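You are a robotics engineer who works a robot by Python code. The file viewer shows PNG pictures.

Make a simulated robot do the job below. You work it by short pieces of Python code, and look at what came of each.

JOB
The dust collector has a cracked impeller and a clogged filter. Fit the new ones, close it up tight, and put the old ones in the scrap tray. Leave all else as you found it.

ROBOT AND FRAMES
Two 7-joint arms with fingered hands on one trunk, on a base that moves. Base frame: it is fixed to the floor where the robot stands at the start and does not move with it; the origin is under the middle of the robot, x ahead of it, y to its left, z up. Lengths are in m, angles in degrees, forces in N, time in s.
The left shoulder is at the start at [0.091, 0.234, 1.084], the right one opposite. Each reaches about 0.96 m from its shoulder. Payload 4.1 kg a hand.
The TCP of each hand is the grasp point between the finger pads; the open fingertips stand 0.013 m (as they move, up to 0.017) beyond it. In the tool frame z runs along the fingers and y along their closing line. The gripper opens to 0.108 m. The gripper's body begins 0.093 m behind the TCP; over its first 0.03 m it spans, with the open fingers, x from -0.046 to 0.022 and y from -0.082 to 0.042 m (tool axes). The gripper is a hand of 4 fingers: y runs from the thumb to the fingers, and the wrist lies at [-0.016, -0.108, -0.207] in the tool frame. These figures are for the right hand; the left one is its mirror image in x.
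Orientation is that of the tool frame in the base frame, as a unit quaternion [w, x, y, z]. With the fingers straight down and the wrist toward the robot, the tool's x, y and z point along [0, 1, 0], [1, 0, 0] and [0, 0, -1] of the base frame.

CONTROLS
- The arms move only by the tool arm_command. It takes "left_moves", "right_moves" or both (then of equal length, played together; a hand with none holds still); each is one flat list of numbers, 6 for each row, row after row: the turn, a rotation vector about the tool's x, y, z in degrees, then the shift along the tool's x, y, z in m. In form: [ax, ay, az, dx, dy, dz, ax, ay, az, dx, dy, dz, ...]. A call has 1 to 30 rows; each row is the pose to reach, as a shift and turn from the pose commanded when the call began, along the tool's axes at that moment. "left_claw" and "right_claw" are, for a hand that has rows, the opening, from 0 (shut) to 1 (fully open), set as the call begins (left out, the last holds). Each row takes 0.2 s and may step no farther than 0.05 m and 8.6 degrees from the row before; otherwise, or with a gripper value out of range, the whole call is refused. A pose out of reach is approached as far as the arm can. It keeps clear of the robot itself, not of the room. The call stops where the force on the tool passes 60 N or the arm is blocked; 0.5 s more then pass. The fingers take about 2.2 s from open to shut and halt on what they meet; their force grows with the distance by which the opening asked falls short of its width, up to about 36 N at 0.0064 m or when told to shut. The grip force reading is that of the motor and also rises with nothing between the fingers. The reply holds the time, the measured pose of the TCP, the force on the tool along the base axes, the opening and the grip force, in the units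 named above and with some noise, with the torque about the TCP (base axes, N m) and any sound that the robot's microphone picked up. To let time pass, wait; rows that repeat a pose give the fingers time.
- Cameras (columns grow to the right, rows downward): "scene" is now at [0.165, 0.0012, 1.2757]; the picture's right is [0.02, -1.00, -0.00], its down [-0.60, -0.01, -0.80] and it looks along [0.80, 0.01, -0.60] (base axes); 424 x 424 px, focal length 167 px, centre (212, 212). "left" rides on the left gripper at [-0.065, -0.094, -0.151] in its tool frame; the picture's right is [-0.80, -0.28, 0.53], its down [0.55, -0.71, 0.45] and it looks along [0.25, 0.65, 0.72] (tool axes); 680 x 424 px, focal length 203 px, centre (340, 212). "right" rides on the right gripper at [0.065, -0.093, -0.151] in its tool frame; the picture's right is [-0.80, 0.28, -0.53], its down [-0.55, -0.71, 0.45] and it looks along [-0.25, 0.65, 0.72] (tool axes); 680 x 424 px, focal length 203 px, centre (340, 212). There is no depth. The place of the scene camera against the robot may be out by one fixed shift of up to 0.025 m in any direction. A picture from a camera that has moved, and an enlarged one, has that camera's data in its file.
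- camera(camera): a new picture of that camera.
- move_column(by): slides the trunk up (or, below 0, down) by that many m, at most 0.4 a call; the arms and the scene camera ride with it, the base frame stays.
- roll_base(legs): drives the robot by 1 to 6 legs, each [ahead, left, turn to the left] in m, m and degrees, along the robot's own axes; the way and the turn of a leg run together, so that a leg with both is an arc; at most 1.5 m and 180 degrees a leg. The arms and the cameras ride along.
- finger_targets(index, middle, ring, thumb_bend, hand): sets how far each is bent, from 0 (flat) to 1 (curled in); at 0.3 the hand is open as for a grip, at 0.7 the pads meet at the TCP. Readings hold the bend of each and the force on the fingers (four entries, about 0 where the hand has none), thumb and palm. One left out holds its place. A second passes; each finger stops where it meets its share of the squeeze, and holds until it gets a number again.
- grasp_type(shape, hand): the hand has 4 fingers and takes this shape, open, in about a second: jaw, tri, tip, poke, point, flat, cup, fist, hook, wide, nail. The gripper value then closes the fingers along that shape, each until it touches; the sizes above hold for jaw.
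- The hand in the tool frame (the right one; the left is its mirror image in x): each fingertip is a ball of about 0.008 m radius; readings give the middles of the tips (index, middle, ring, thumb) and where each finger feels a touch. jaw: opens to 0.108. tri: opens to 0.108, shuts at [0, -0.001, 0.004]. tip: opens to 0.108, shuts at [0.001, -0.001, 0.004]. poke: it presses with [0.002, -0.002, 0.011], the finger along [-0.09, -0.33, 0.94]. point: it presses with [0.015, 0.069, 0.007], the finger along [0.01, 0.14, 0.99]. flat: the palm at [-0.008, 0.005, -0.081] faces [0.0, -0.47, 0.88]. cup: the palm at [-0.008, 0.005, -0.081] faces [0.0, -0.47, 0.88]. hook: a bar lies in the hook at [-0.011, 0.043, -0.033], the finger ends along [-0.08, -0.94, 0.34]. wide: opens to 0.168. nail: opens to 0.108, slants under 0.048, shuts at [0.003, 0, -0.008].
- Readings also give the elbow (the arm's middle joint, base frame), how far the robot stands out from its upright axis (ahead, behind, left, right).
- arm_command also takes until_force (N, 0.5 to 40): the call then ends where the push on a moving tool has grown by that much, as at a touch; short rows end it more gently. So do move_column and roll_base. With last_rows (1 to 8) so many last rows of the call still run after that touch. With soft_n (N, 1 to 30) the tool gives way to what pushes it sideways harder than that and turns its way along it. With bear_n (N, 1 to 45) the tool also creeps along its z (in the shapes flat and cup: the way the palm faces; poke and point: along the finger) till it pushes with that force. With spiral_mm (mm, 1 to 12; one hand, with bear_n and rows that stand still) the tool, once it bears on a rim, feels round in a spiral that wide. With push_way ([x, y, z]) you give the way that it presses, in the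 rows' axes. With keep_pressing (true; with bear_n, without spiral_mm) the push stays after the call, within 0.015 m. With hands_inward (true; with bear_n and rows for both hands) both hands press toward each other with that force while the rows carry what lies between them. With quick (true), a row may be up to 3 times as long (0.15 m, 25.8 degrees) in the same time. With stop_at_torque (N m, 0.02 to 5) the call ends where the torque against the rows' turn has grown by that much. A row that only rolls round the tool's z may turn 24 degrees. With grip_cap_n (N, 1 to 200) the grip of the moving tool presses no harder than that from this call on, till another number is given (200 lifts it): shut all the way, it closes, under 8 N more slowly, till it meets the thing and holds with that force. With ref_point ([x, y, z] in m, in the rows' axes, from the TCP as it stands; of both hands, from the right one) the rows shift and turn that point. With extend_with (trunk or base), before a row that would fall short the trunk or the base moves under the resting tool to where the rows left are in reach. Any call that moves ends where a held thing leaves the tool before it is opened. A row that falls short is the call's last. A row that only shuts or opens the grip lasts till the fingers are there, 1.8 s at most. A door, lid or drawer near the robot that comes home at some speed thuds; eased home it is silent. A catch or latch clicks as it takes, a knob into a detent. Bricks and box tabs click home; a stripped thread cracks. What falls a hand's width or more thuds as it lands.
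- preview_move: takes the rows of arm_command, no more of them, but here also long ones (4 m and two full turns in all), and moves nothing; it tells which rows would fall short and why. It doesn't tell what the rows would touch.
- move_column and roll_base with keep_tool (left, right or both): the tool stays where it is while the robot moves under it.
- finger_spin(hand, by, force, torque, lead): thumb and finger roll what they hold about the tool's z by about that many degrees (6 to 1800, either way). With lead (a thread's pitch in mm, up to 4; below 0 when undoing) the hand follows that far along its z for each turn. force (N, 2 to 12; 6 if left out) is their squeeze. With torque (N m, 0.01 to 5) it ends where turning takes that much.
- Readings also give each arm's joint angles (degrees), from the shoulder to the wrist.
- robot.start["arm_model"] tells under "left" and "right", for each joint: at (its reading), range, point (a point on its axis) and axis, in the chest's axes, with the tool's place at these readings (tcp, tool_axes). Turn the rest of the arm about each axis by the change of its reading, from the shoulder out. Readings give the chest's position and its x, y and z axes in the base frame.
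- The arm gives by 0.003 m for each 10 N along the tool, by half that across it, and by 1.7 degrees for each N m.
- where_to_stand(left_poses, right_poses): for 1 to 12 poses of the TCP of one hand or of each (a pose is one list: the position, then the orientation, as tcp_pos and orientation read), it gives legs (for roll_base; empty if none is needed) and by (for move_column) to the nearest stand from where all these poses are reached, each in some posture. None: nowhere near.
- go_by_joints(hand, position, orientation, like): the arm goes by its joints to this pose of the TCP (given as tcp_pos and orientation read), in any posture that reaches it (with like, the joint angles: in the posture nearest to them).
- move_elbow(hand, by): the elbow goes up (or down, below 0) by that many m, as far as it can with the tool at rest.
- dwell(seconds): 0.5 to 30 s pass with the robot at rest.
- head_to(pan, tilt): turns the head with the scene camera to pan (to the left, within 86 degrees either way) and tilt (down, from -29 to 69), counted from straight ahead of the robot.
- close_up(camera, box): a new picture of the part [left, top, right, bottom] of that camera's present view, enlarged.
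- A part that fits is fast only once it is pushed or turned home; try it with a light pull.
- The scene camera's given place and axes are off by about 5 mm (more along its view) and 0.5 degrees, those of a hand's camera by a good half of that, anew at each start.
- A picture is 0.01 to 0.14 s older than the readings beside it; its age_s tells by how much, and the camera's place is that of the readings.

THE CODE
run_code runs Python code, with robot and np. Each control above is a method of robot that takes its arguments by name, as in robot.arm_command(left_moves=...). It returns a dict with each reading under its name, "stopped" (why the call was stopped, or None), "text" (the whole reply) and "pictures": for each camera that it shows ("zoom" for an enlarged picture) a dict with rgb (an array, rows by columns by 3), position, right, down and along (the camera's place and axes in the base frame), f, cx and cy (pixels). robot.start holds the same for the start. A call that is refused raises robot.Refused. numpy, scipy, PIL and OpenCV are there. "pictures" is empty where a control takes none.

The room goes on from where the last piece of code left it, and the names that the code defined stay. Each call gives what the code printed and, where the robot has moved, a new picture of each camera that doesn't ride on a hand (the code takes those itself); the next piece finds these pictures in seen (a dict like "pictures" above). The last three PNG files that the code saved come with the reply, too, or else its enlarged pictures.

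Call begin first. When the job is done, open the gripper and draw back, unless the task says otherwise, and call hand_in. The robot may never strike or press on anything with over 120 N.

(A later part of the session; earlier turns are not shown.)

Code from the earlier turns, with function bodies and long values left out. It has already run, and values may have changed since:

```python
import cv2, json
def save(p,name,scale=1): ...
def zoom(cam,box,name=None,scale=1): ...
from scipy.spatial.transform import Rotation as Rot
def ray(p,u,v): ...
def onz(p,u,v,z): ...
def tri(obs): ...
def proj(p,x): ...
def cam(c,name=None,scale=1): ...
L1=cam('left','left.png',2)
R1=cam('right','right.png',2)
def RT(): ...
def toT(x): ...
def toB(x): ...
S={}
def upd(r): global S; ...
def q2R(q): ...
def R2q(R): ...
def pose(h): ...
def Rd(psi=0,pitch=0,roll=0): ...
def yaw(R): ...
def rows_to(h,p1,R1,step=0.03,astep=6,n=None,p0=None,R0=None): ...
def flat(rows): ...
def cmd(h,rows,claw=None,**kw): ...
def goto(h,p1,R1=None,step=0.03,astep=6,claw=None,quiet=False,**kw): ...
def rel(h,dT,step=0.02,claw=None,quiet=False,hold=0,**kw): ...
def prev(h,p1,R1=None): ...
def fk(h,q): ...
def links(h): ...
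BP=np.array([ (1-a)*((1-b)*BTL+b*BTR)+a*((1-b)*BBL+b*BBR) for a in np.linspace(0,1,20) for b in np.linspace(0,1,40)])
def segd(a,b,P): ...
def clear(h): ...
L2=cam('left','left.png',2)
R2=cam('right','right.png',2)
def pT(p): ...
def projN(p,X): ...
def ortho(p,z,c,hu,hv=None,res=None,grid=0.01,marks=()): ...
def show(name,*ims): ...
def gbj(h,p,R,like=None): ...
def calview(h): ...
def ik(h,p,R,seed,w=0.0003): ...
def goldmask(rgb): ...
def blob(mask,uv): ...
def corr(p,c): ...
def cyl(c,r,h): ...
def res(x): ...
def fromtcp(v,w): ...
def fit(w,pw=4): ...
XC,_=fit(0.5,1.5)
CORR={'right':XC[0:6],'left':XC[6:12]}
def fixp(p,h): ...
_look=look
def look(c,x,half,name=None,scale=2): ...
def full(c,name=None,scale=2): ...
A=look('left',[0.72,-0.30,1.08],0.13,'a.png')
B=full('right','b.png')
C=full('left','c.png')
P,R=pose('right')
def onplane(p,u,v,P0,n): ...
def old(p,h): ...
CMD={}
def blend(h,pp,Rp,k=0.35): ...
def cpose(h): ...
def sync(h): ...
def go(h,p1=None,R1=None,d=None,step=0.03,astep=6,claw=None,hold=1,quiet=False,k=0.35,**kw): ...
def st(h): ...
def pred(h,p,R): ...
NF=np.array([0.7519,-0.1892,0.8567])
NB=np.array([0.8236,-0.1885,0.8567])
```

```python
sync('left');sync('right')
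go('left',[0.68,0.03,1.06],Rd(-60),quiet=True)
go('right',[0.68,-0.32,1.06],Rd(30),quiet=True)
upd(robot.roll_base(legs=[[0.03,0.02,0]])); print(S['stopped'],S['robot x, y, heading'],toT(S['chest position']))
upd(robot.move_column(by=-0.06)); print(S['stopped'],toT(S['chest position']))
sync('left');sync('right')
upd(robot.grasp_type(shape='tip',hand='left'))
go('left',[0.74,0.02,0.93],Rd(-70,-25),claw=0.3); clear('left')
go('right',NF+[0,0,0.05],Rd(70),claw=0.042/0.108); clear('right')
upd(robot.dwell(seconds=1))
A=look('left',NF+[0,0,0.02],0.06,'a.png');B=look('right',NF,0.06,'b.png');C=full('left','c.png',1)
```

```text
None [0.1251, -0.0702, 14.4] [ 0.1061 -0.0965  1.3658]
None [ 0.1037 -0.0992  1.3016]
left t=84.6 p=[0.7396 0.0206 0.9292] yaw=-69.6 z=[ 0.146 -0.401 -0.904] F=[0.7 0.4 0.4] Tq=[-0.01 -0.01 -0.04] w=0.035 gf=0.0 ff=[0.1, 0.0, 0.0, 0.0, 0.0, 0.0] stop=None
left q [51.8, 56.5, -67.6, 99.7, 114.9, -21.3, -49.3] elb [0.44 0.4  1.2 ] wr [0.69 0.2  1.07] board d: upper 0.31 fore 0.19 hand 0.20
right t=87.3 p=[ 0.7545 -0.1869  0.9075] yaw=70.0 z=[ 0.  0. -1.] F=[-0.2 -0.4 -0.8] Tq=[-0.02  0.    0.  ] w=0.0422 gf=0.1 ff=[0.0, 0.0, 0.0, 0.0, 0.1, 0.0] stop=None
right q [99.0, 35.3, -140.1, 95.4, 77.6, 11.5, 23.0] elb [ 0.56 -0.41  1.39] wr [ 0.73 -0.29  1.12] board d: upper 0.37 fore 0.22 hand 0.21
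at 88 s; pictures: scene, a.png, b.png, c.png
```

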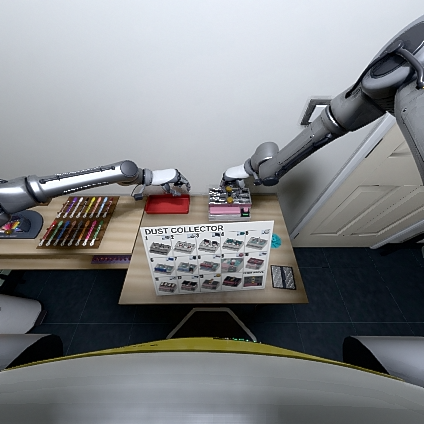

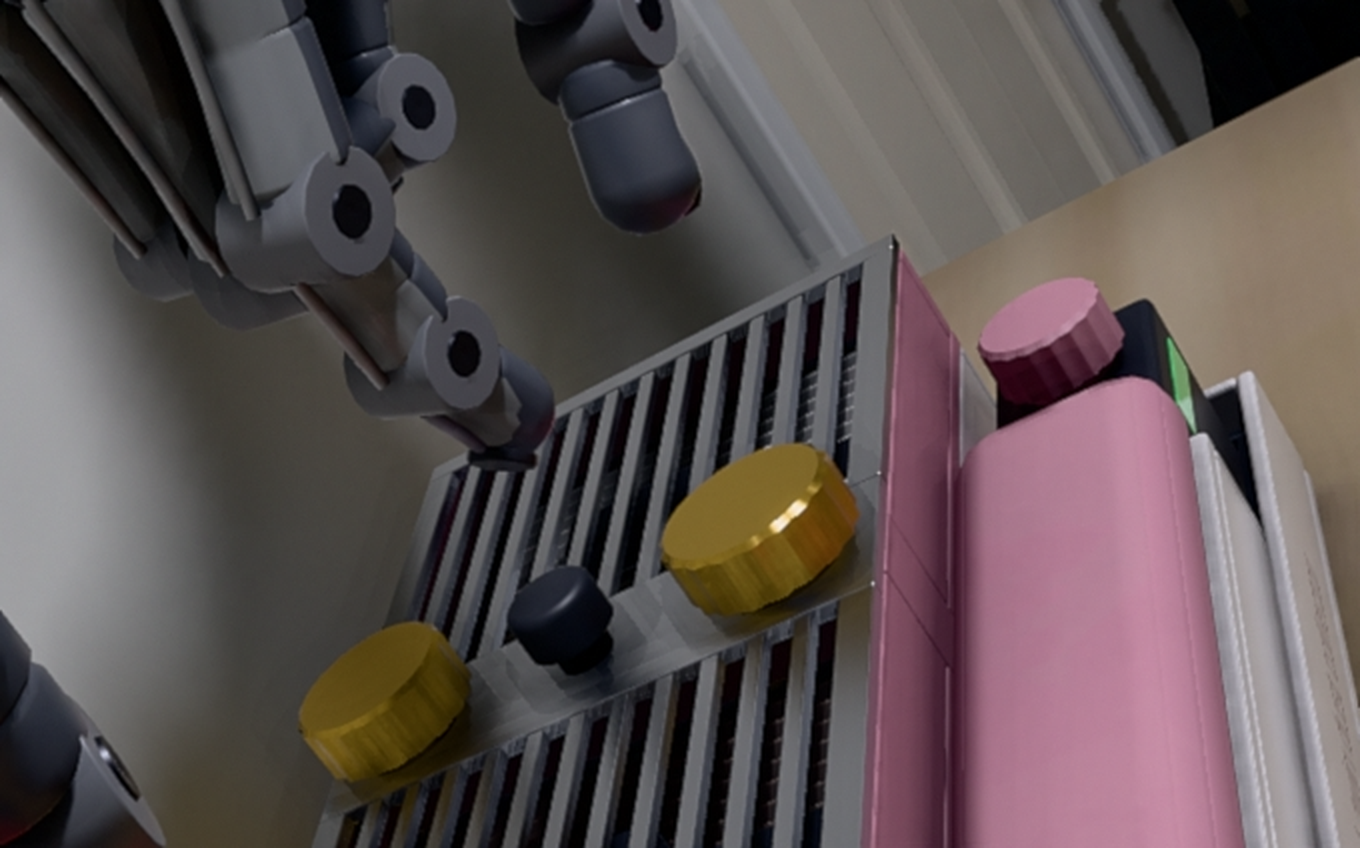

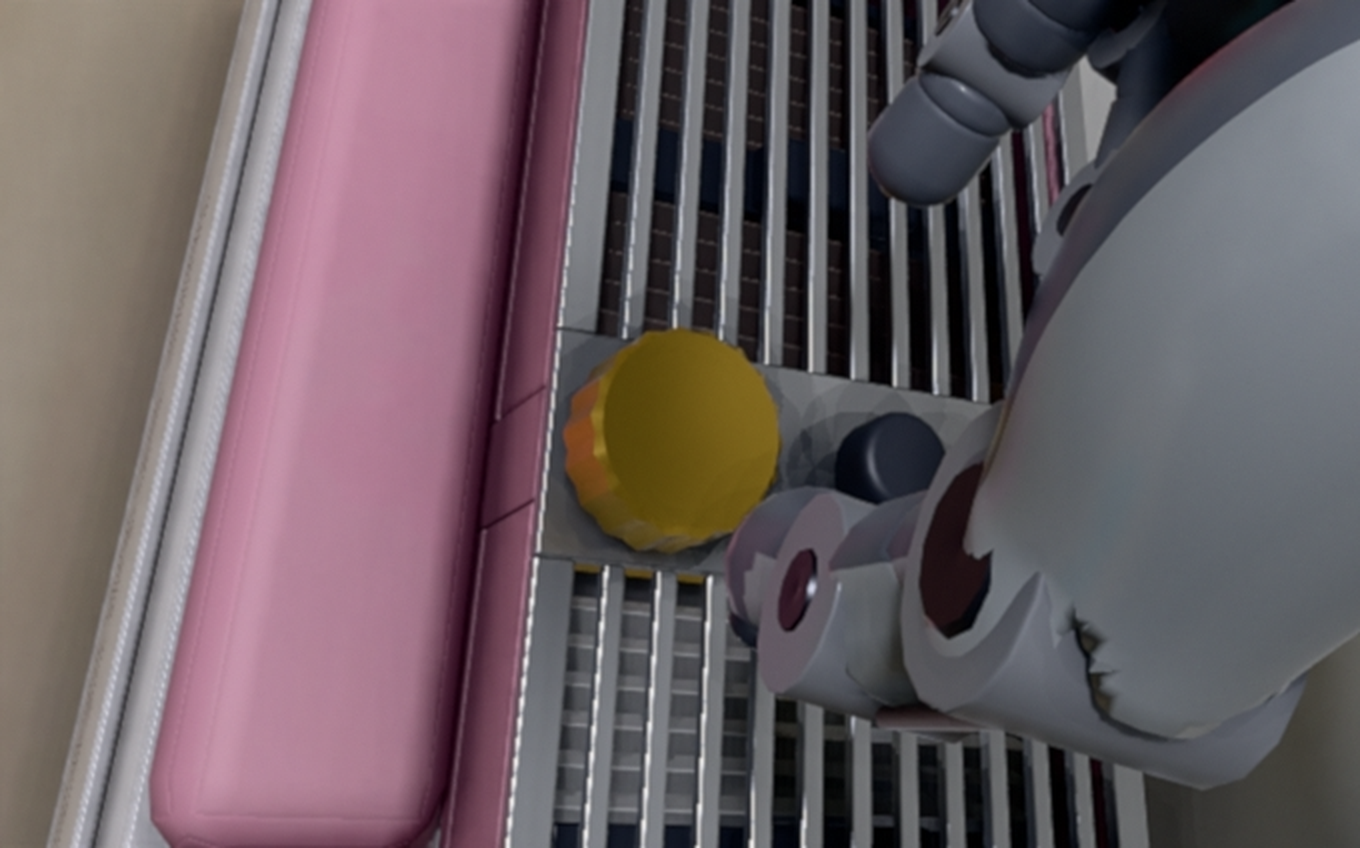

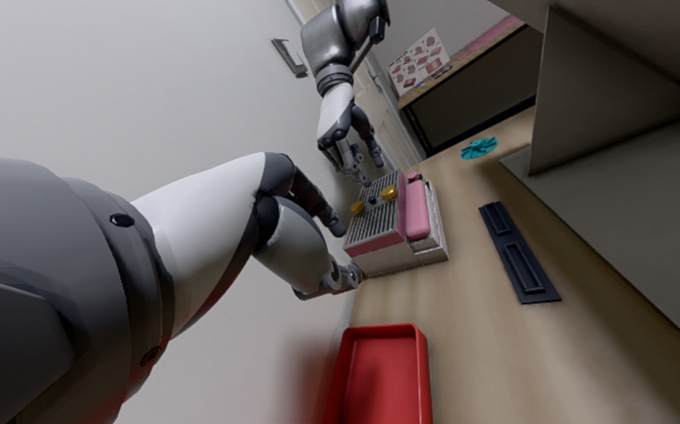

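```python
def upright(p,x,hw,hh=None,res=None,grid=0.005,marks=(),n=None):
    # view on the vertical plane through x facing the camera; z labels
    x=np.asarray(x,float); hh=hh or hw; res=res or 2*max(hw,hh)/700
    d=x-p['position']; d[2]=0; d/=np.linalg.norm(d)
    if n is not None: d=np.asarray(n,float)
    e=np.array([d[1],-d[0],0])
    ss=np.arange(-hw,hw,res); zs=np.arange(x[2]+hh,x[2]-hh,-res)
    X=np.r_[x[:2],0]+ss[None,:,None]*e+zs[:,None,None]*np.array([0,0,1.])
    a,b=projN(p,X)
    im=cv2.remap(np.ascontiguousarray(p['rgb']),(a-0.5).astype(np.float32),(b-0.5).astype(np.float32),cv2.INTER_CUBIC)
    ov=im.copy()
    gz=np.arange(np.ceil(zs[-1]/grid),np.floor(zs[0]/grid)+1)*grid
    for g in gz: y=int(round((zs[0]-g)/res)); cv2.line(ov,(0,y),(len(ss),y),(0,255,0),1)
    for g in np.arange(-np.floor(hw/grid),np.floor(hw/grid)+1)*grid: xx=int(round((g+hw)/res)); cv2.line(ov,(xx,0),(xx,len(zs)),(0,255,0) if abs(g)>1e-6 else (255,255,0),1)
    im=cv2.addWeighted(ov,0.22,im,0.78,0)
    for g in gz: 
        y=int(round((zs[0]-g)/res)); cv2.putText(im,'%.3f'%g,(2,y+4),0,0.42,(255,255,0),1)
    for m in marks:
        m=np.asarray(m); o=p['position']; k=((x-o)@d)/((m[:3]-o)@d); q=o+(m[:3]-o)*k
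        xy=(int(round(((q-x)@e+hw)/res)),int(round((zs[0]-q[2])/res)))
        if len(m)>3: cv2.circle(im,xy,int(m[3]*k/res),(255,0,0),1)
        cv2.drawMarker(im,xy,(255,0,0),cv2.MARKER_CROSS,10,1)
    return im
def tips(h,idx=(0,3)):
    P,R=pose(h); return [np.r_[P+R@np.array(S[h+'_fingertips'][i]),0.008] for i in idx]
upd(robot.move_elbow(hand='right',by=-0.17)); st('right'); clear('right')
go('right',NF+[0,0,0.02],Rd(70),step=0.01,hold=2); clear('right')
A=look('left',NF+[0,0,0.005],0.04);B=look('right',NF,0.04)
show('a.png',upright(A,NF+[0,0,0.005],0.04,0.035,marks=tips('right')+[NF]),ortho(B,NF[2],NF,0.035,grid=0.005,marks=[(NF[0],NF[1],0.0143)]))
print(tips('right'))
```

```text
right t=90.7 p=[ 0.7519 -0.1893  0.9064] yaw=70.0 z=[-0.003 -0.001 -1.   ] F=[-0.9  0.5  0.7] Tq=[-0.03 -0.01 -0.03] w=0.0422 gf=0.1 ff=[0.0, 0.0, 0.1, 0.1, 0.0, 0.1] stop=None
   >> right hand out of reach, approached as far as the arm can: row 1
right q [73.4, 46.0, -100.0, 75.0, -50.8, 27.2, 125.1] elb [ 0.52 -0.51  1.27] wr [ 0.73 -0.29  1.12] board d: upper 0.32 fore 0.20 hand 0.21
right t=92.6 p=[ 0.7535 -0.1871  0.8759] yaw=70.0 z=[-0.002  0.001 -1.   ] F=[-0.1 -0.3  0.2] Tq=[-0.03 -0.03 -0.01] w=0.0422 gf=0.1 ff=[0.1, 0.0, 0.2, 0.1, 0.1, 0.0] stop=None
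right q [70.2, 43.9, -99.3, 71.8, -50.0, 26.5, 121.9] elb [ 0.52 -0.51  1.24] wr [ 0.73 -0.29  1.09] board d: upper 0.30 fore 0.19 hand 0.21
[array([ 0.7631, -0.1608,  0.8721,  0.008 ]), array([ 0.7453, -0.2145,  0.8732,  0.008 ])]
at 93 s; pictures: scene, a.png
```

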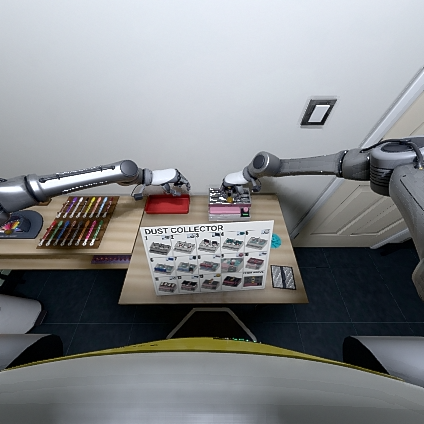

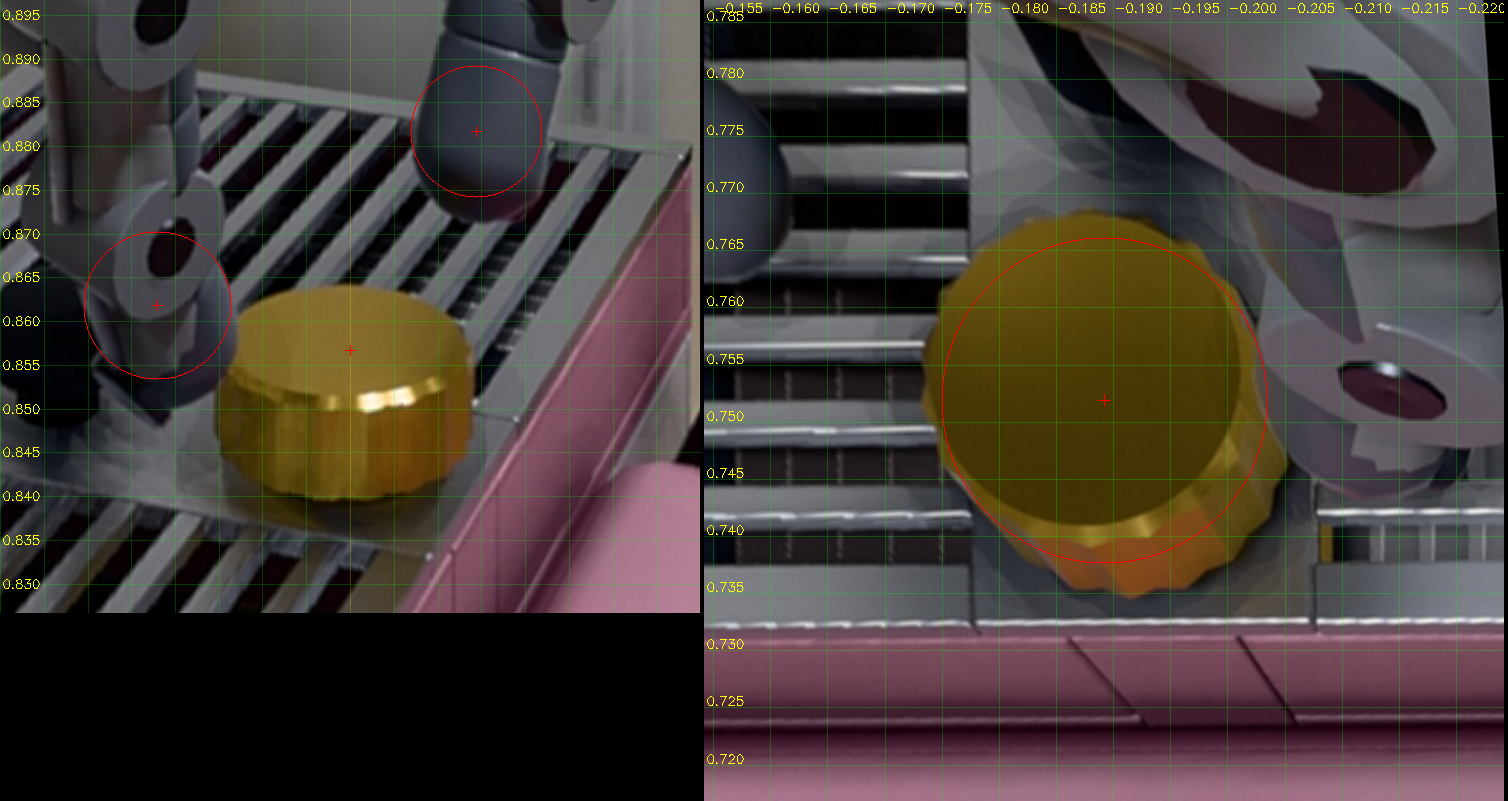

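```python
print(CMD['right'][0])
go('right',NF+[0,0,0.008],Rd(70),step=0.006,hold=1)
go('right',NF+[0,0,-0.004],Rd(70),step=0.001,hold=0,until_force=2)
A=look('left',NF+[0,0,0.005],0.04);B=look('right',NF,0.04)
show('a.png',upright(A,NF+[0,0,0.005],0.04,0.035,marks=tips('right')+[NF]),ortho(B,0.858,NF,0.035,grid=0.005,marks=[(NF[0],NF[1],0.0143)]))
```

```text
[ 0.7524 -0.1884  0.8764]
right t=93.5 p=[ 0.7535 -0.191   0.8652] yaw=70.0 z=[-0.003 -0.001 -1.   ] F=[-0.5 -0.4 -0.1] Tq=[0.04 0.03 0.01] w=0.0422 gf=0.1 ff=[0.1, 0.1, 0.0, 0.0, 0.0, 0.1] stop=None
right t=96.6 p=[ 0.7528 -0.1901  0.859 ] yaw=69.6 z=[ 0.002  0.008 -1.   ] F=[2.  0.7 9.3] Tq=[-0.13  0.16 -0.06] w=0.0441 gf=5.4 ff=[0.1, 0.0, 0.1, 0.1, 0.1, 0.0] stop=None
at 97 s; pictures: scene, a.png
```

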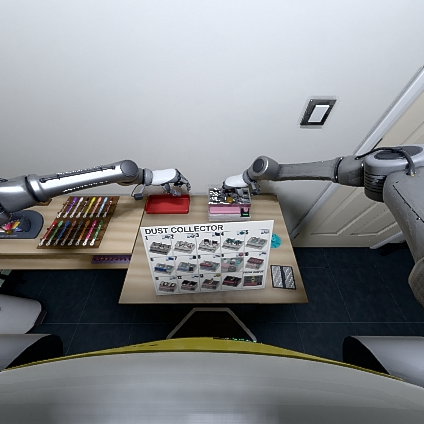

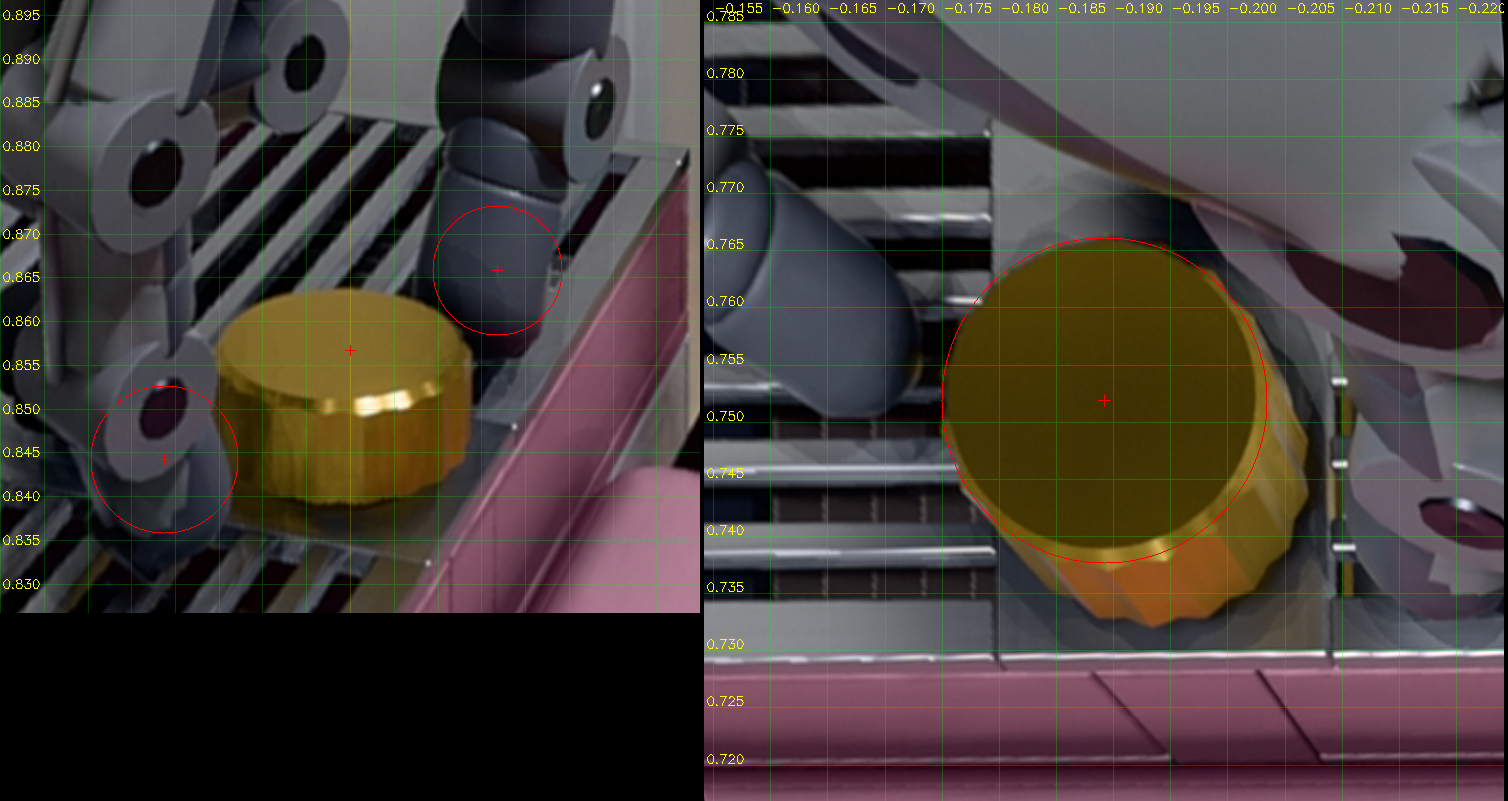

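```python
print(S['text']); print(CMD['right'][0]); print([k for k in S.keys()])
r=cmd('right',[[0,0,0,0,0,-0.002]]*3); st('right')
r=cmd('right',[[0,0,0,0,0,-0.0015]]*3); st('right')
```

```text
time: 96.6
left_tcp_pos: [0.7119, 0.2039, 0.9294]
left_orientation: [0.209, 0.931, 0.291, 0.064]
left_wrist_force: [-0.8, -0.1, 0.2]
left_torque: [0.02, 0.01, 0.02]
left_grip_width: 0.0355
left_gripper_force: 0.1
left_shape: tip
left_bend: [0.58, 0.93, 0.95, 0.58]
left_finger forces: [0.0, 0.0, 0.1, 0.0, 0.1, 0.0]
left_fingertips: [[-0.0009, 0.0241, 0.0048], [0.0088, -0.0046, -0.0511], [0.0273, -0.0078, -0.0599], [0.0016, -0.025, 0.0022]]
left_joint angles: [52.2, 56.5, -68.2, 99.4, 115.8, -21.1, -50.1]
left_elbow: [0.3287, 0.5027, 1.2008]
right_tcp_pos: [0.7764, 0.0031, 0.859]
right_orientation: [0.0, 0.052, 0.999, 0.004]
right_wrist_force: [1.8, 1.2, 9.3]
right_torque: [-0.17, 0.12, -0.06]
right_grip_width: 0.0441
right_gripper_force: 5.4
right_shape: tip
right_bend: [0.54, 0.93, 0.95, 0.53]
right_finger forces: [0.1, 0.0, 0.1, 0.1, 0.1, 0.0]
right_fingertips: [[0.0002, 0.0296, 0.0042], [-0.0096, -0.0043, -0.0517], [-0.0267, -0.0078, -0.0602], [-0.0018, -0.03, 0.0039]]
right_joint angles: [67.7, 42.7, -98.2, 69.6, -49.3, 26.2, 119.2]
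right_elbow: [0.6265, -0.3585, 1.2274]
right joints allow a turn about the tool's z of: [30.0, -70.0]
trunk travel left (down, up): [-0.812, 0.128]
robot x, y, heading: [0.1248, -0.0704, 14.4]
stands out: [0.712, 0.289, 0.573, 0.49]
chest position: [0.1238, -0.0681, 1.3041]
chest axes: [[0.969, 0.2471, -0.0031], [-0.2471, 0.969, -0.0005], [0.0029, 0.0012, 1.0]]
head pan, tilt: [0.1, 55.0]
[ 0.7528 -0.1901  0.859 ]
['stopped', 'text', 'time', 'left_tcp_pos', 'left_orientation', 'left_wrist_force', 'left_torque', 'left_grip_width', 'left_gripper_force', 'left_shape', 'left_bend', 'left_finger forces', 'left_fingertips', 'left_joint angles', 'left_elbow', 'right_tcp_pos', 'right_orientation', 'right_wrist_force', 'right_torque', 'right_grip_width', 'right_gripper_force', 'right_shape', 'right_bend', 'right_finger forces', 'right_fingertips', 'right_joint angles', 'right_elbow', "right joints allow a turn about the tool's z of", 'trunk travel left (down, up)', 'robot x, y, heading', 'stands out', 'chest position', 'chest axes', 'head pan, tilt']
right t=97.7 p=[ 0.7525 -0.1896  0.8587] yaw=70.0 z=[ 0.002  0.006 -1.   ] F=[0.9 0.4 9.6] Tq=[-0.07  0.04  0.  ] w=0.0331 gf=1.2 ff=[2.4, 0.0, 0.1, 0.0, 3.0, 0.0] stop=None
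right t=98.8 p=[ 0.7531 -0.1888  0.8581] yaw=70.1 z=[ 0.002  0.006 -1.   ] F=[-0.3  0.2  6.8] Tq=[-0.01  0.    0.  ] w=0.0352 gf=0.6 ff=[0.0, 0.1, 0.2, 0.0, 0.3, 0.1] stop=None
at 99 s; pictures: scene
```

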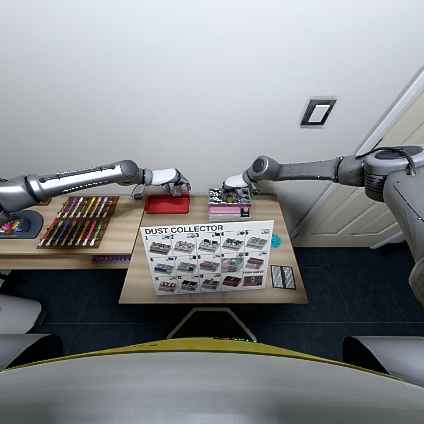

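```python
for i in range(4):
    r=cmd('right',[[0,0,0,0,0,-0.001]]*3); st('right'); print(S['right_fingertips'][0],S['right_fingertips'][3])
A=look('left',NF+[0,0,0.005],0.04);B=look('right',NF,0.04)
show('a.png',upright(A,NF+[0,0,0.005],0.04,0.035,marks=tips('right')+[NF]),ortho(B,0.858,NF,0.035,grid=0.005,marks=[(NF[0],NF[1],0.0143)]))
```

```text
right t=99.6 p=[ 0.7519 -0.1909  0.8596] yaw=70.1 z=[ 0.001  0.002 -1.   ] F=[-0.1 -1.2  9.5] Tq=[-0.06  0.01 -0.11] w=0.0404 gf=1.1 ff=[0.2, 0.0, 0.1, 0.1, 0.2, 0.0] stop=None
[0.0005, 0.0269, 0.0039] [-0.0017, -0.0283, 0.0022]
right t=100.5 p=[ 0.752  -0.1907  0.8597] yaw=70.1 z=[ 0.001  0.002 -1.   ] F=[0.  0.1 1.8] Tq=[-0.07  0.04 -0.03] w=0.0409 gf=1.1 ff=[0.0, 0.1, 0.1, 0.0, 0.0, 0.0] stop=None
[0.0005, 0.0269, 0.0039] [-0.0017, -0.0283, 0.0022]
right t=101.3 p=[ 0.7506 -0.1912  0.8585] yaw=70.1 z=[ 0.001  0.002 -1.   ] F=[-0.3 -0.1  2.2] Tq=[-0.07  0.05 -0.01] w=0.0409 gf=0.6 ff=[0.0, 0.0, 0.1, 0.1, 0.0, 0.0] stop=None
[0.0005, 0.0269, 0.0039] [-0.0017, -0.0283, 0.0022]
right t=102.2 p=[ 0.7506 -0.1908  0.8588] yaw=70.1 z=[ 0.001  0.004 -1.   ] F=[ 1.1 -0.6 -0.3] Tq=[-0.01  0.01  0.04] w=0.0422 gf=0.1 ff=[0.0, 0.0, 0.0, 0.1, 0.0, 0.1] stop=stopped in row 3 (right hand): the held thing left the tool; the commanded pose is now the measured one
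   >> stopped in row 3 (right hand): the held thing left the tool; the commanded pose is now the measured one
[-0.0003, 0.0287, 0.0044] [-0.0023, -0.029, 0.003]
at 102 s; pictures: scene, a.png
```

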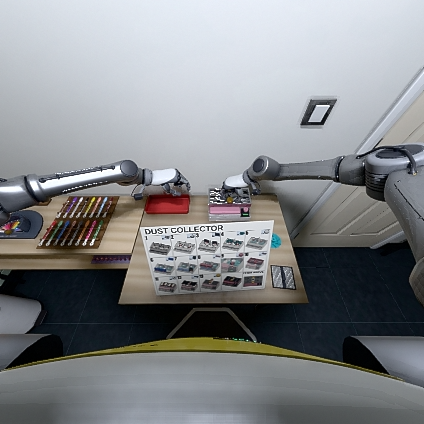

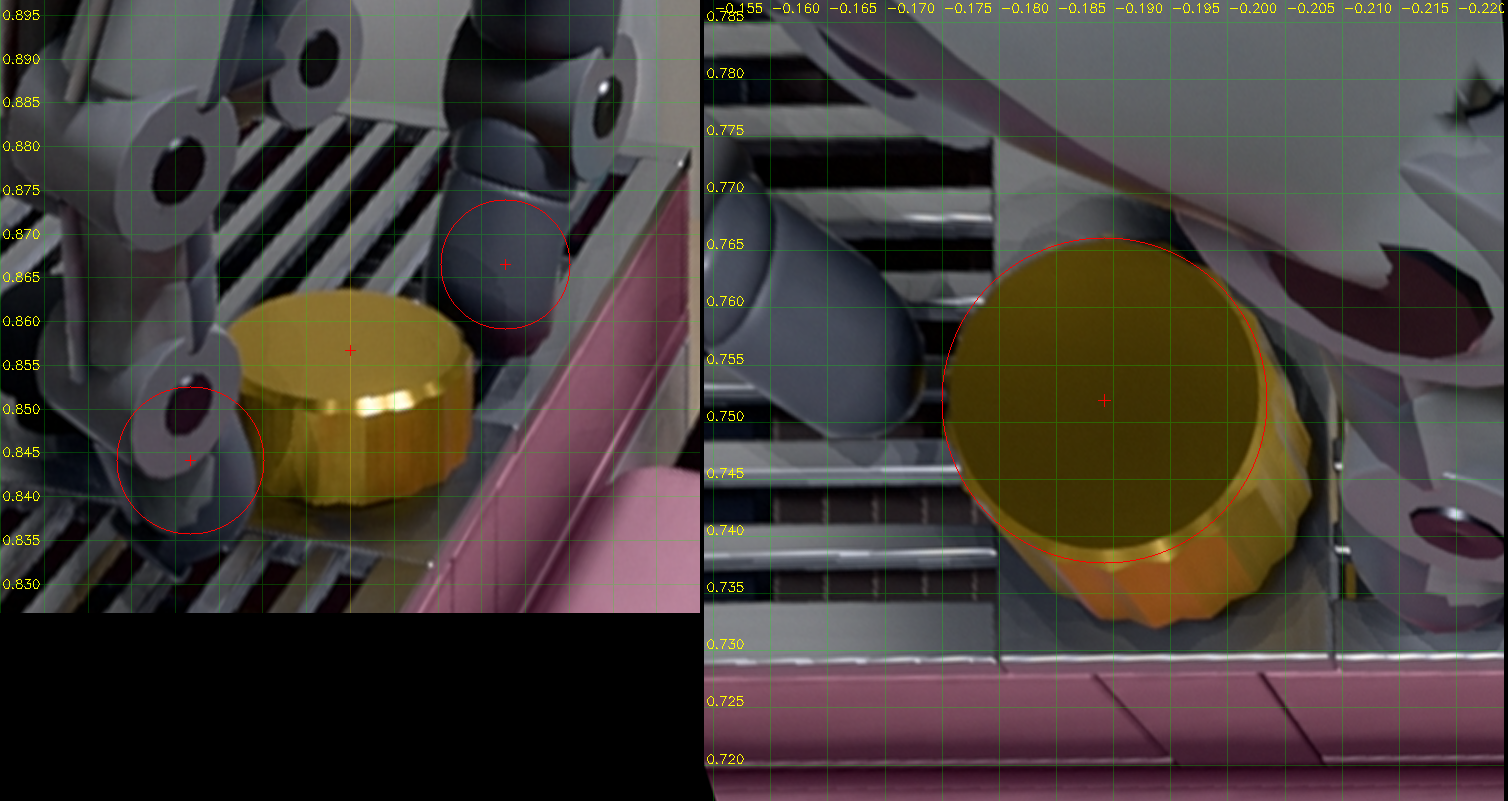

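```python
sync('right')
R=Rd(70); go('right',np.r_[NF[:2],0.8608]+R[:,0]*0.001,R,step=0.002,hold=2)
r=go('right',claw=0,hold=8,grip_cap_n=6,k=0); print(S['right_fingertips'])
print([l for l in S['text'].split('\n') if 'touch' in l or 'mean' in l])
upd(robot.dwell(seconds=1)); st('right')
A=look('left',NF+[0,0,0.005],0.04);B=look('right',NF,0.04)
show('a.png',upright(A,NF+[0,0,0.005],0.04,0.035,marks=tips('right')+[NF]),ortho(B,0.858,NF,0.035,grid=0.005,marks=[(NF[0],NF[1],0.0143)]))
```

```text
right t=103.0 p=[ 0.751  -0.1877  0.8617] yaw=70.1 z=[ 0.001  0.004 -1.   ] F=[-0.2  0.1  0. ] Tq=[ 0.01 -0.    0.03] w=0.0422 gf=0.0 ff=[0.0, 0.1, 0.1, 0.0, 0.0, 0.1] stop=None
right t=106.3 p=[ 0.7508 -0.1873  0.8617] yaw=70.1 z=[ 0.001  0.004 -1.   ] F=[-1.6  0.8  0. ] Tq=[-0.01 -0.03  0.  ] w=0.0232 gf=5.2 ff=[4.8, 0.0, 0.1, 0.0, 4.9, 0.0] stop=None
[[0.0006, 0.018, 0.0038], [-0.0087, -0.0028, -0.0604], [-0.0264, -0.0047, -0.0682], [-0.0007, -0.0216, 0.0034]]
['left_mean force: [-0.12, 0.0, 0.03]', 'right_mean force: [-0.26, -0.43, -0.07]', 'right_touch: [[-0.0011, 0.0132, 0.0029], -, -, [-0.002, -0.0155, 0.003]]']
right t=107.3 p=[ 0.7509 -0.1874  0.8615] yaw=70.1 z=[ 0.001  0.004 -1.   ] F=[-1.  -0.9 -0.1] Tq=[-0.   -0.01  0.01] w=0.0239 gf=5.2 ff=[5.2, 0.1, 0.0, 0.0, 5.6, 0.0] stop=None
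at 107 s; pictures: scene, a.png
```

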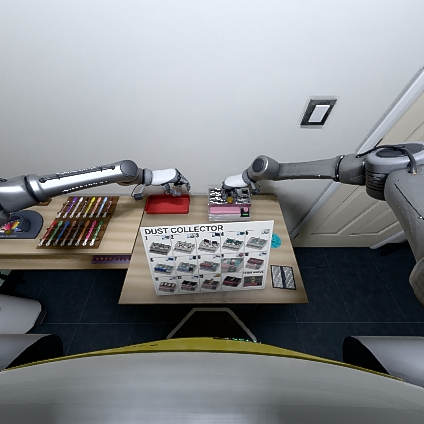

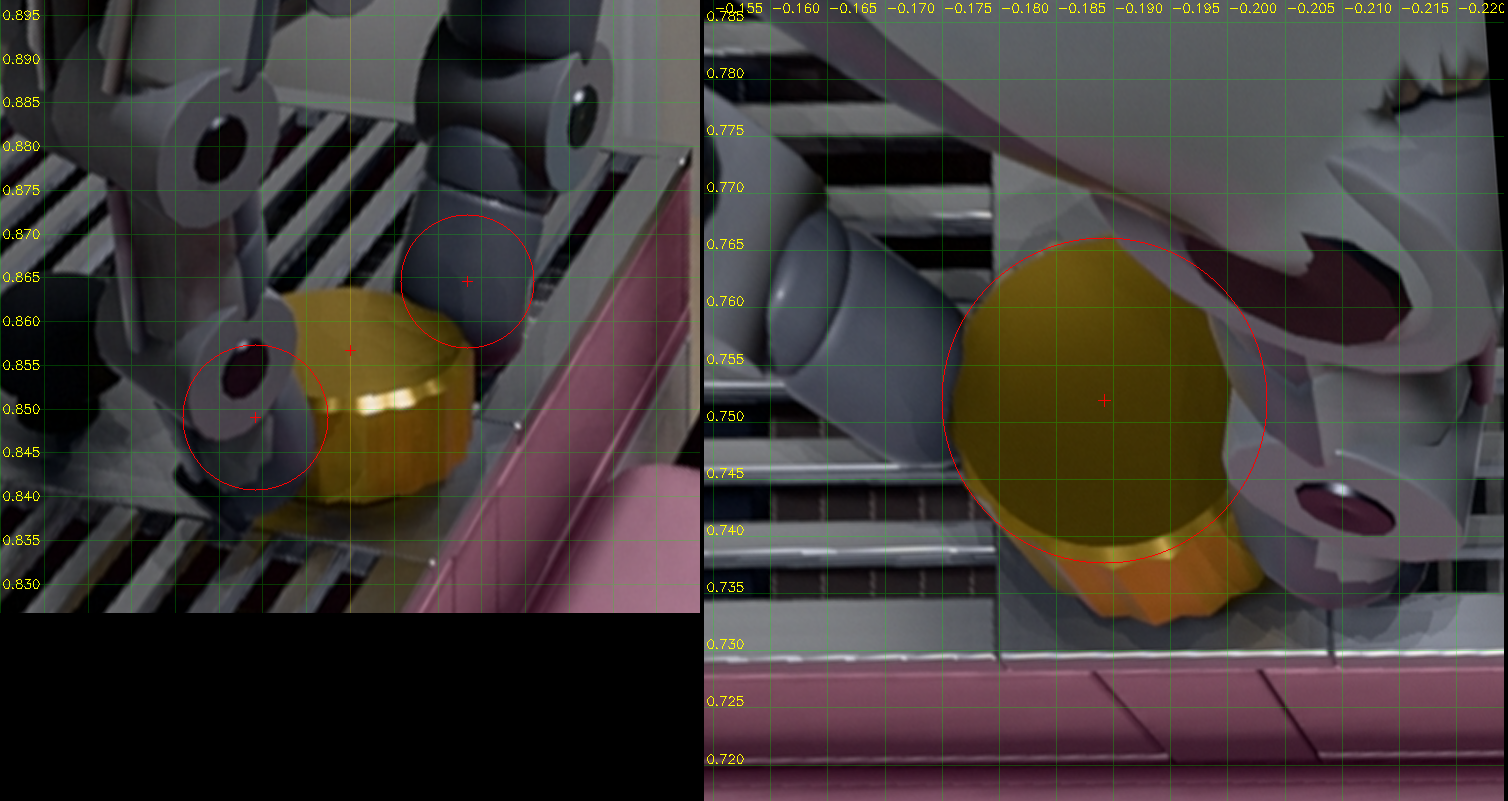

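```python
def touch(h): return S.get(h+'_touch')
r=upd(robot.finger_spin(hand='right',by=-90,force=10,lead=-2)); st('right'); print(touch('right'))
A=look('left',NF+[0,0,0.005],0.04);B=look('right',NF,0.04)
show('a.png',upright(A,NF+[0,0,0.005],0.04,0.035,marks=[NF]),ortho(B,0.858,NF,0.035,grid=0.005,marks=[(NF[0],NF[1],0.0143)]))
```

```text
right t=122.8 p=[ 0.7548 -0.1903  0.8606] yaw=100.3 z=[ 0.     0.004 -1.   ] F=[-0.5 -0.4 -0.7] Tq=[-0.03 -0.   -0.01] w=0.0339 gf=0.0 ff=[0.1, 0.1, 0.0, 0.0, 0.0, 0.1] stop=None
   >> fingers rolled: -90.0
   >> strokes: 2
None
at 123 s; pictures: scene, a.png
```

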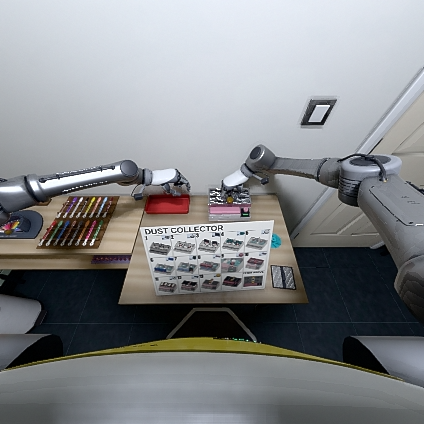

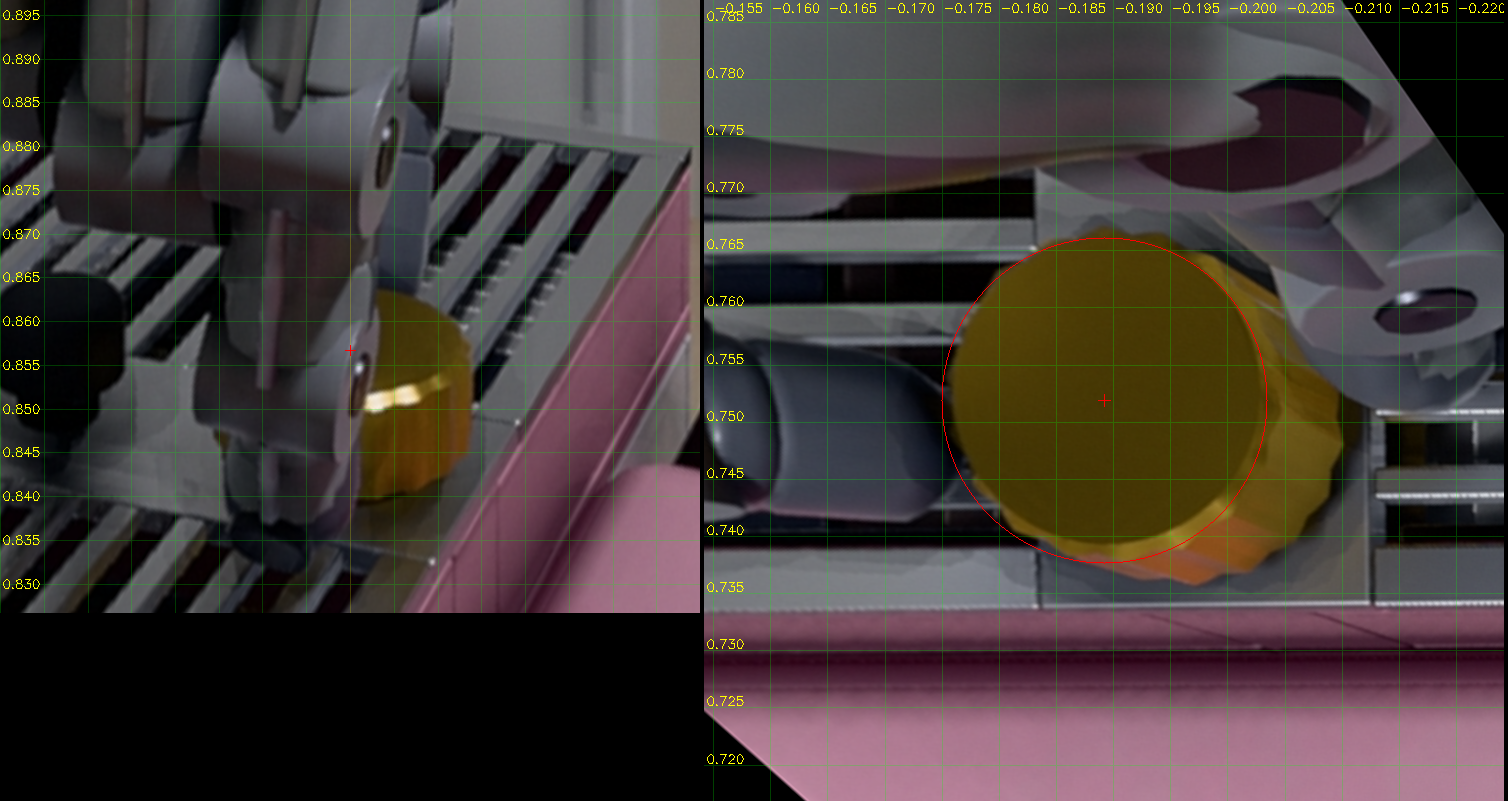

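```python
print(S['text']); clear('right'); links('right')
C=full('left','c.png',2)
```

```text
time: 122.8
left_tcp_pos: [0.7126, 0.2041, 0.9291]
left_orientation: [0.21, 0.931, 0.291, 0.063]
left_wrist_force: [-0.8, -0.4, 0.0]
left_mean force: [0.12, 0.01, 0.07]
left_torque: [0.0, -0.01, 0.0]
left_grip_width: 0.0349
left_gripper_force: 0.1
left_shape: tip
left_bend: [0.58, 0.93, 0.95, 0.57]
left_finger forces: [0.1, 0.0, 0.0, 0.0, 0.0, 0.1]
left_fingertips: [[0.0005, 0.0238, 0.0042], [0.0088, -0.0046, -0.0511], [0.0273, -0.0078, -0.0599], [0.0016, -0.025, 0.0022]]
left_joint angles: [52.2, 56.6, -68.3, 99.7, 115.7, -20.9, -50.0]
left_elbow: [0.3262, 0.4976, 1.2025]
right_tcp_pos: [0.7784, 0.0034, 0.8606]
right_orientation: [0.0, -0.214, 0.977, 0.002]
right_wrist_force: [-0.4, -0.5, -0.7]
right_mean force: [0.0, -0.13, -0.07]
right_torque: [-0.03, -0.01, -0.01]
right_grip_width: 0.0339
right_gripper_force: 0.0
right_shape: tip
right_bend: [0.56, 0.94, 0.95, 0.57]
right_finger forces: [0.1, 0.1, 0.0, 0.0, 0.0, 0.1]
right_fingertips: [[0.0005, 0.0249, 0.0048], [-0.0091, -0.0036, -0.0522], [-0.0273, -0.0084, -0.0599], [-0.0018, -0.0251, 0.0028]]
right_joint angles: [65.5, 35.7, -90.2, 53.6, -44.9, 54.3, 85.8]
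right_elbow: [0.6272, -0.3205, 1.1964]
trunk travel left (down, up): [-0.811, 0.129]
robot x, y, heading: [0.1249, -0.0703, 14.4]
stands out: [0.745, 0.289, 0.574, 0.447]
chest position: [0.1258, -0.0684, 1.3053]
chest axes: [[0.969, 0.2471, -0.0048], [-0.2471, 0.969, -0.0005], [0.0045, 0.0017, 1.0]]
head pan, tilt: [0.1, 55.0]
fingers rolled: -90.0
strokes: 2
right q [65.5, 35.7, -90.2, 53.6, -44.9, 54.3, 85.8] elb [ 0.53 -0.47  1.2 ] wr [ 0.79 -0.29  1.07] board d: upper 0.24 fore 0.19 hand 0.25
right q [65.5, 35.7, -90.2, 53.6, -44.9, 54.3, 85.8] sh [ 0.19   -0.3325  1.3179] elb [ 0.5292 -0.4665  1.197 ] wr [ 0.7864 -0.2942  1.0726] tcp [ 0.7518 -0.19    0.8658]
at 123 s; pictures: c.png
```

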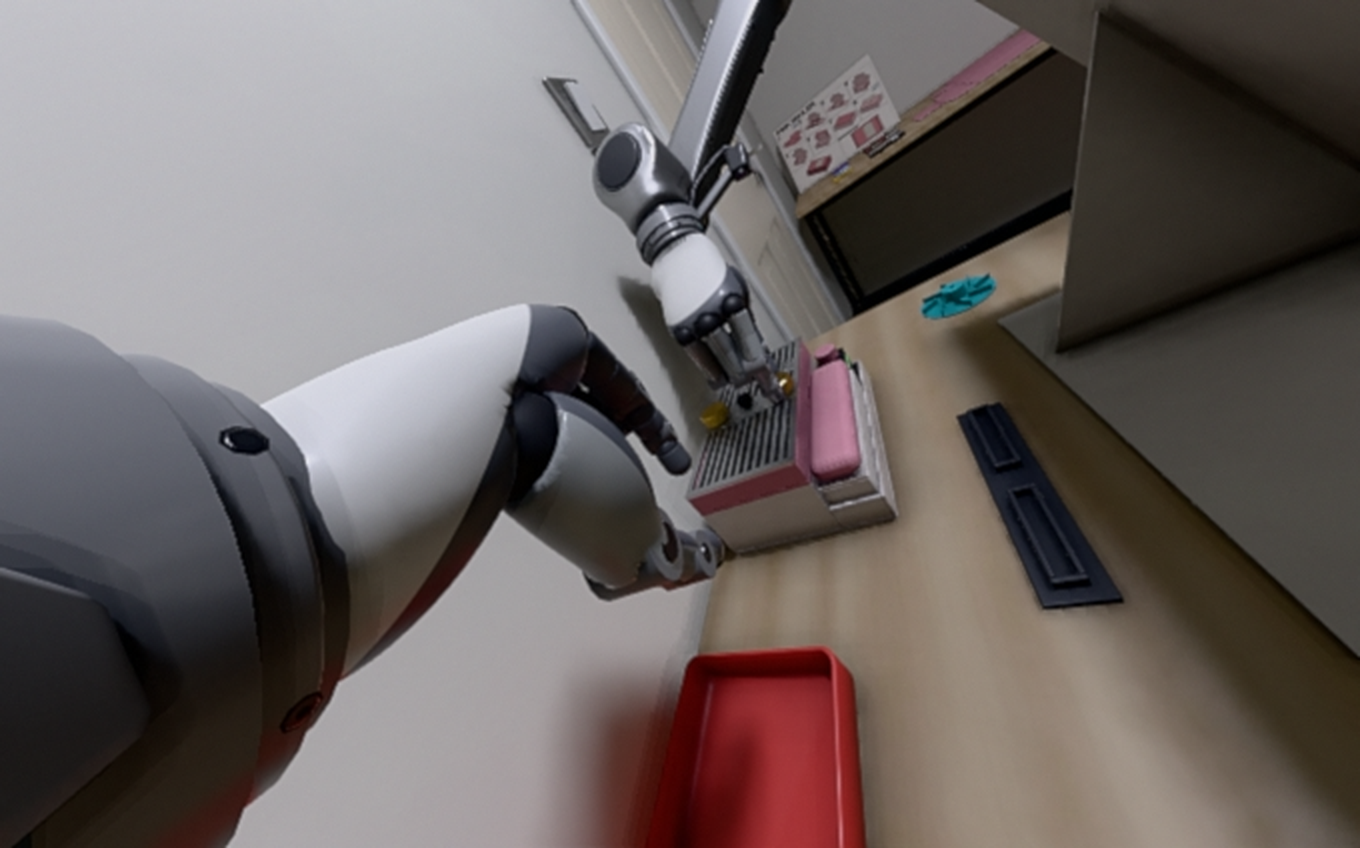

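```python
def ahead(): return S['stands out'][0]+toT(np.r_[S['robot x, y, heading'][:2],0])[0]
def mf(h): return toT(S.get(h+'_mean force',S[h+'_wrist_force']))
def st(h):
    p,R=pose(h)
    print(f"{h} t={S['time']} p={p} yaw={yaw(R):.1f} z={R[:2,2].round(3)} F={toT(S[h+'_wrist_force']).round(1)} Fm={mf(h).round(1)} Tq={toT(S[h+'_torque']).round(2)} w={S[h+'_grip_width']} ff={S[h+'_finger forces']} ahead={ahead():.3f}")
    if S.get(h+'_touch'): print('    touch',S[h+'_touch'])
    for l in S['text'].split('\n'):
        k=l.split(':')[0]
        if 'joints allow a turn' in l: continue
        if not (k.startswith('left_') or k.startswith('right_') or k in ('time','trunk travel left (down, up)','robot x, y, heading','stands out','chest position','chest axes','head pan, tilt')): print('   >>',l)
OFF=np.array([-0.001,-0.0005,0])  # pinch centre in the tool frame (right hand)
def at(c,z,psi,h='right'):
    R=Rd(psi); o=OFF*(np.array([1,1,1]) if h=='right' else np.array([-1,1,1]))
    return np.r_[c[:2],z]-R@o,R
sync('right')
go('right',claw=0.04/0.108,hold=2,k=0)
go('right',*at(NF,0.8610,45),astep=6); clear('right')
go('right',claw=0,hold=4,grip_cap_n=12,k=0)
for ps in (52,60,75,90):
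    go('right',*at(NF,0.8610,ps),astep=4,k=0)
B=look('right',NF,0.04)
show('a.png',ortho(B,0.858,NF,0.035,grid=0.005,marks=[(NF[0],NF[1],0.0143)]))
```

```text
right t=124.0 p=[ 0.7548 -0.1903  0.8605] yaw=100.3 z=[0.    0.004] F=[ 0.1 -0.1 -0.2] Fm=[ 0.1 -0.1 -0.1] Tq=[ 0.01  0.04 -0.05] w=0.0373 ff=[0.1, 0.1, 0.0, 0.0, 0.1, 0.1] ahead=0.848
right t=126.8 p=[ 0.7523 -0.187   0.8622] yaw=45.0 z=[-0.004  0.   ] F=[ 1.  -0.6  0.4] Fm=[ 1.  -0.6  0.4] Tq=[-0.   -0.01 -0.01] w=0.0373 ff=[0.0, 0.0, 0.0, 0.0, 0.1, 0.0] ahead=0.817
right q [87.2, 38.5, -129.7, 79.6, -53.7, -1.1, 165.3] elb [ 0.56 -0.45  1.32] wr [ 0.68 -0.28  1.07] board d: upper 0.33 fore 0.16 hand 0.17
right t=129.3 p=[ 0.7518 -0.1876  0.8622] yaw=45.0 z=[-0.005 -0.001] F=[-0.2 -1.8 -0.1] Fm=[ 0.  -0.7  0.1] Tq=[-0.06  0.01  0.01] w=0.0214 ff=[11.4, 0.0, 0.1, 0.1, 12.7, 0.1] ahead=0.817
    touch [[0.0005, 0.0122, 0.0029], None, None, [-0.0003, -0.0151, 0.0035]]
right t=131.3 p=[ 0.7517 -0.1879  0.862 ] yaw=52.1 z=[ 0.001 -0.007] F=[-0.4 -0.1  0.1] Fm=[-0.4 -0.1  0.1] Tq=[-0.03  0.06 -0.02] w=0.0207 ff=[12.0, 0.1, 0.0, 0.1, 12.4, 0.0] ahead=0.817
    touch [[0.0005, 0.0126, 0.0033], None, None, [-0.0002, -0.0145, 0.0024]]
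right t=132.4 p=[ 0.7519 -0.1878  0.8621] yaw=59.9 z=[ 0.002 -0.005] F=[-2.3 -0.   0. ] Fm=[-2.3 -0.   0. ] Tq=[-0.03  0.04 -0.04] w=0.0202 ff=[11.9, 0.0, 0.0, 0.0, 12.3, 0.1] ahead=0.816
    touch [[0.0001, 0.0137, 0.0026], None, None, [-0.0007, -0.0152, 0.0027]]
right t=133.9 p=[ 0.7512 -0.1873  0.8626] yaw=74.9 z=[ 0.004 -0.001] F=[-0.3 -1.5 -0.6] Fm=[-0.3 -1.5 -0.6] Tq=[-0.02  0.01 -0.06] w=0.0203 ff=[11.1, 0.0, 0.0, 0.0, 11.8, 0.1] ahead=0.812
    touch [[0.0005, 0.0132, 0.0037], None, None, [-0.0007, -0.0149, 0.0039]]
right t=135.1 p=[ 0.7509 -0.1876  0.8629] yaw=89.7 z=[-0.    -0.002] F=[-1.  -0.9 -0.1] Fm=[-1.  -0.9 -0.1] Tq=[-0.06  0.01 -0.03] w=0.0206 ff=[11.3, 0.1, 0.0, 0.0, 12.3, 0.1] ahead=0.831
    touch [[0.0, 0.0132, 0.0033], None, None, [-0.001, -0.0152, 0.0044]]
at 135 s; pictures: scene, a.png
```

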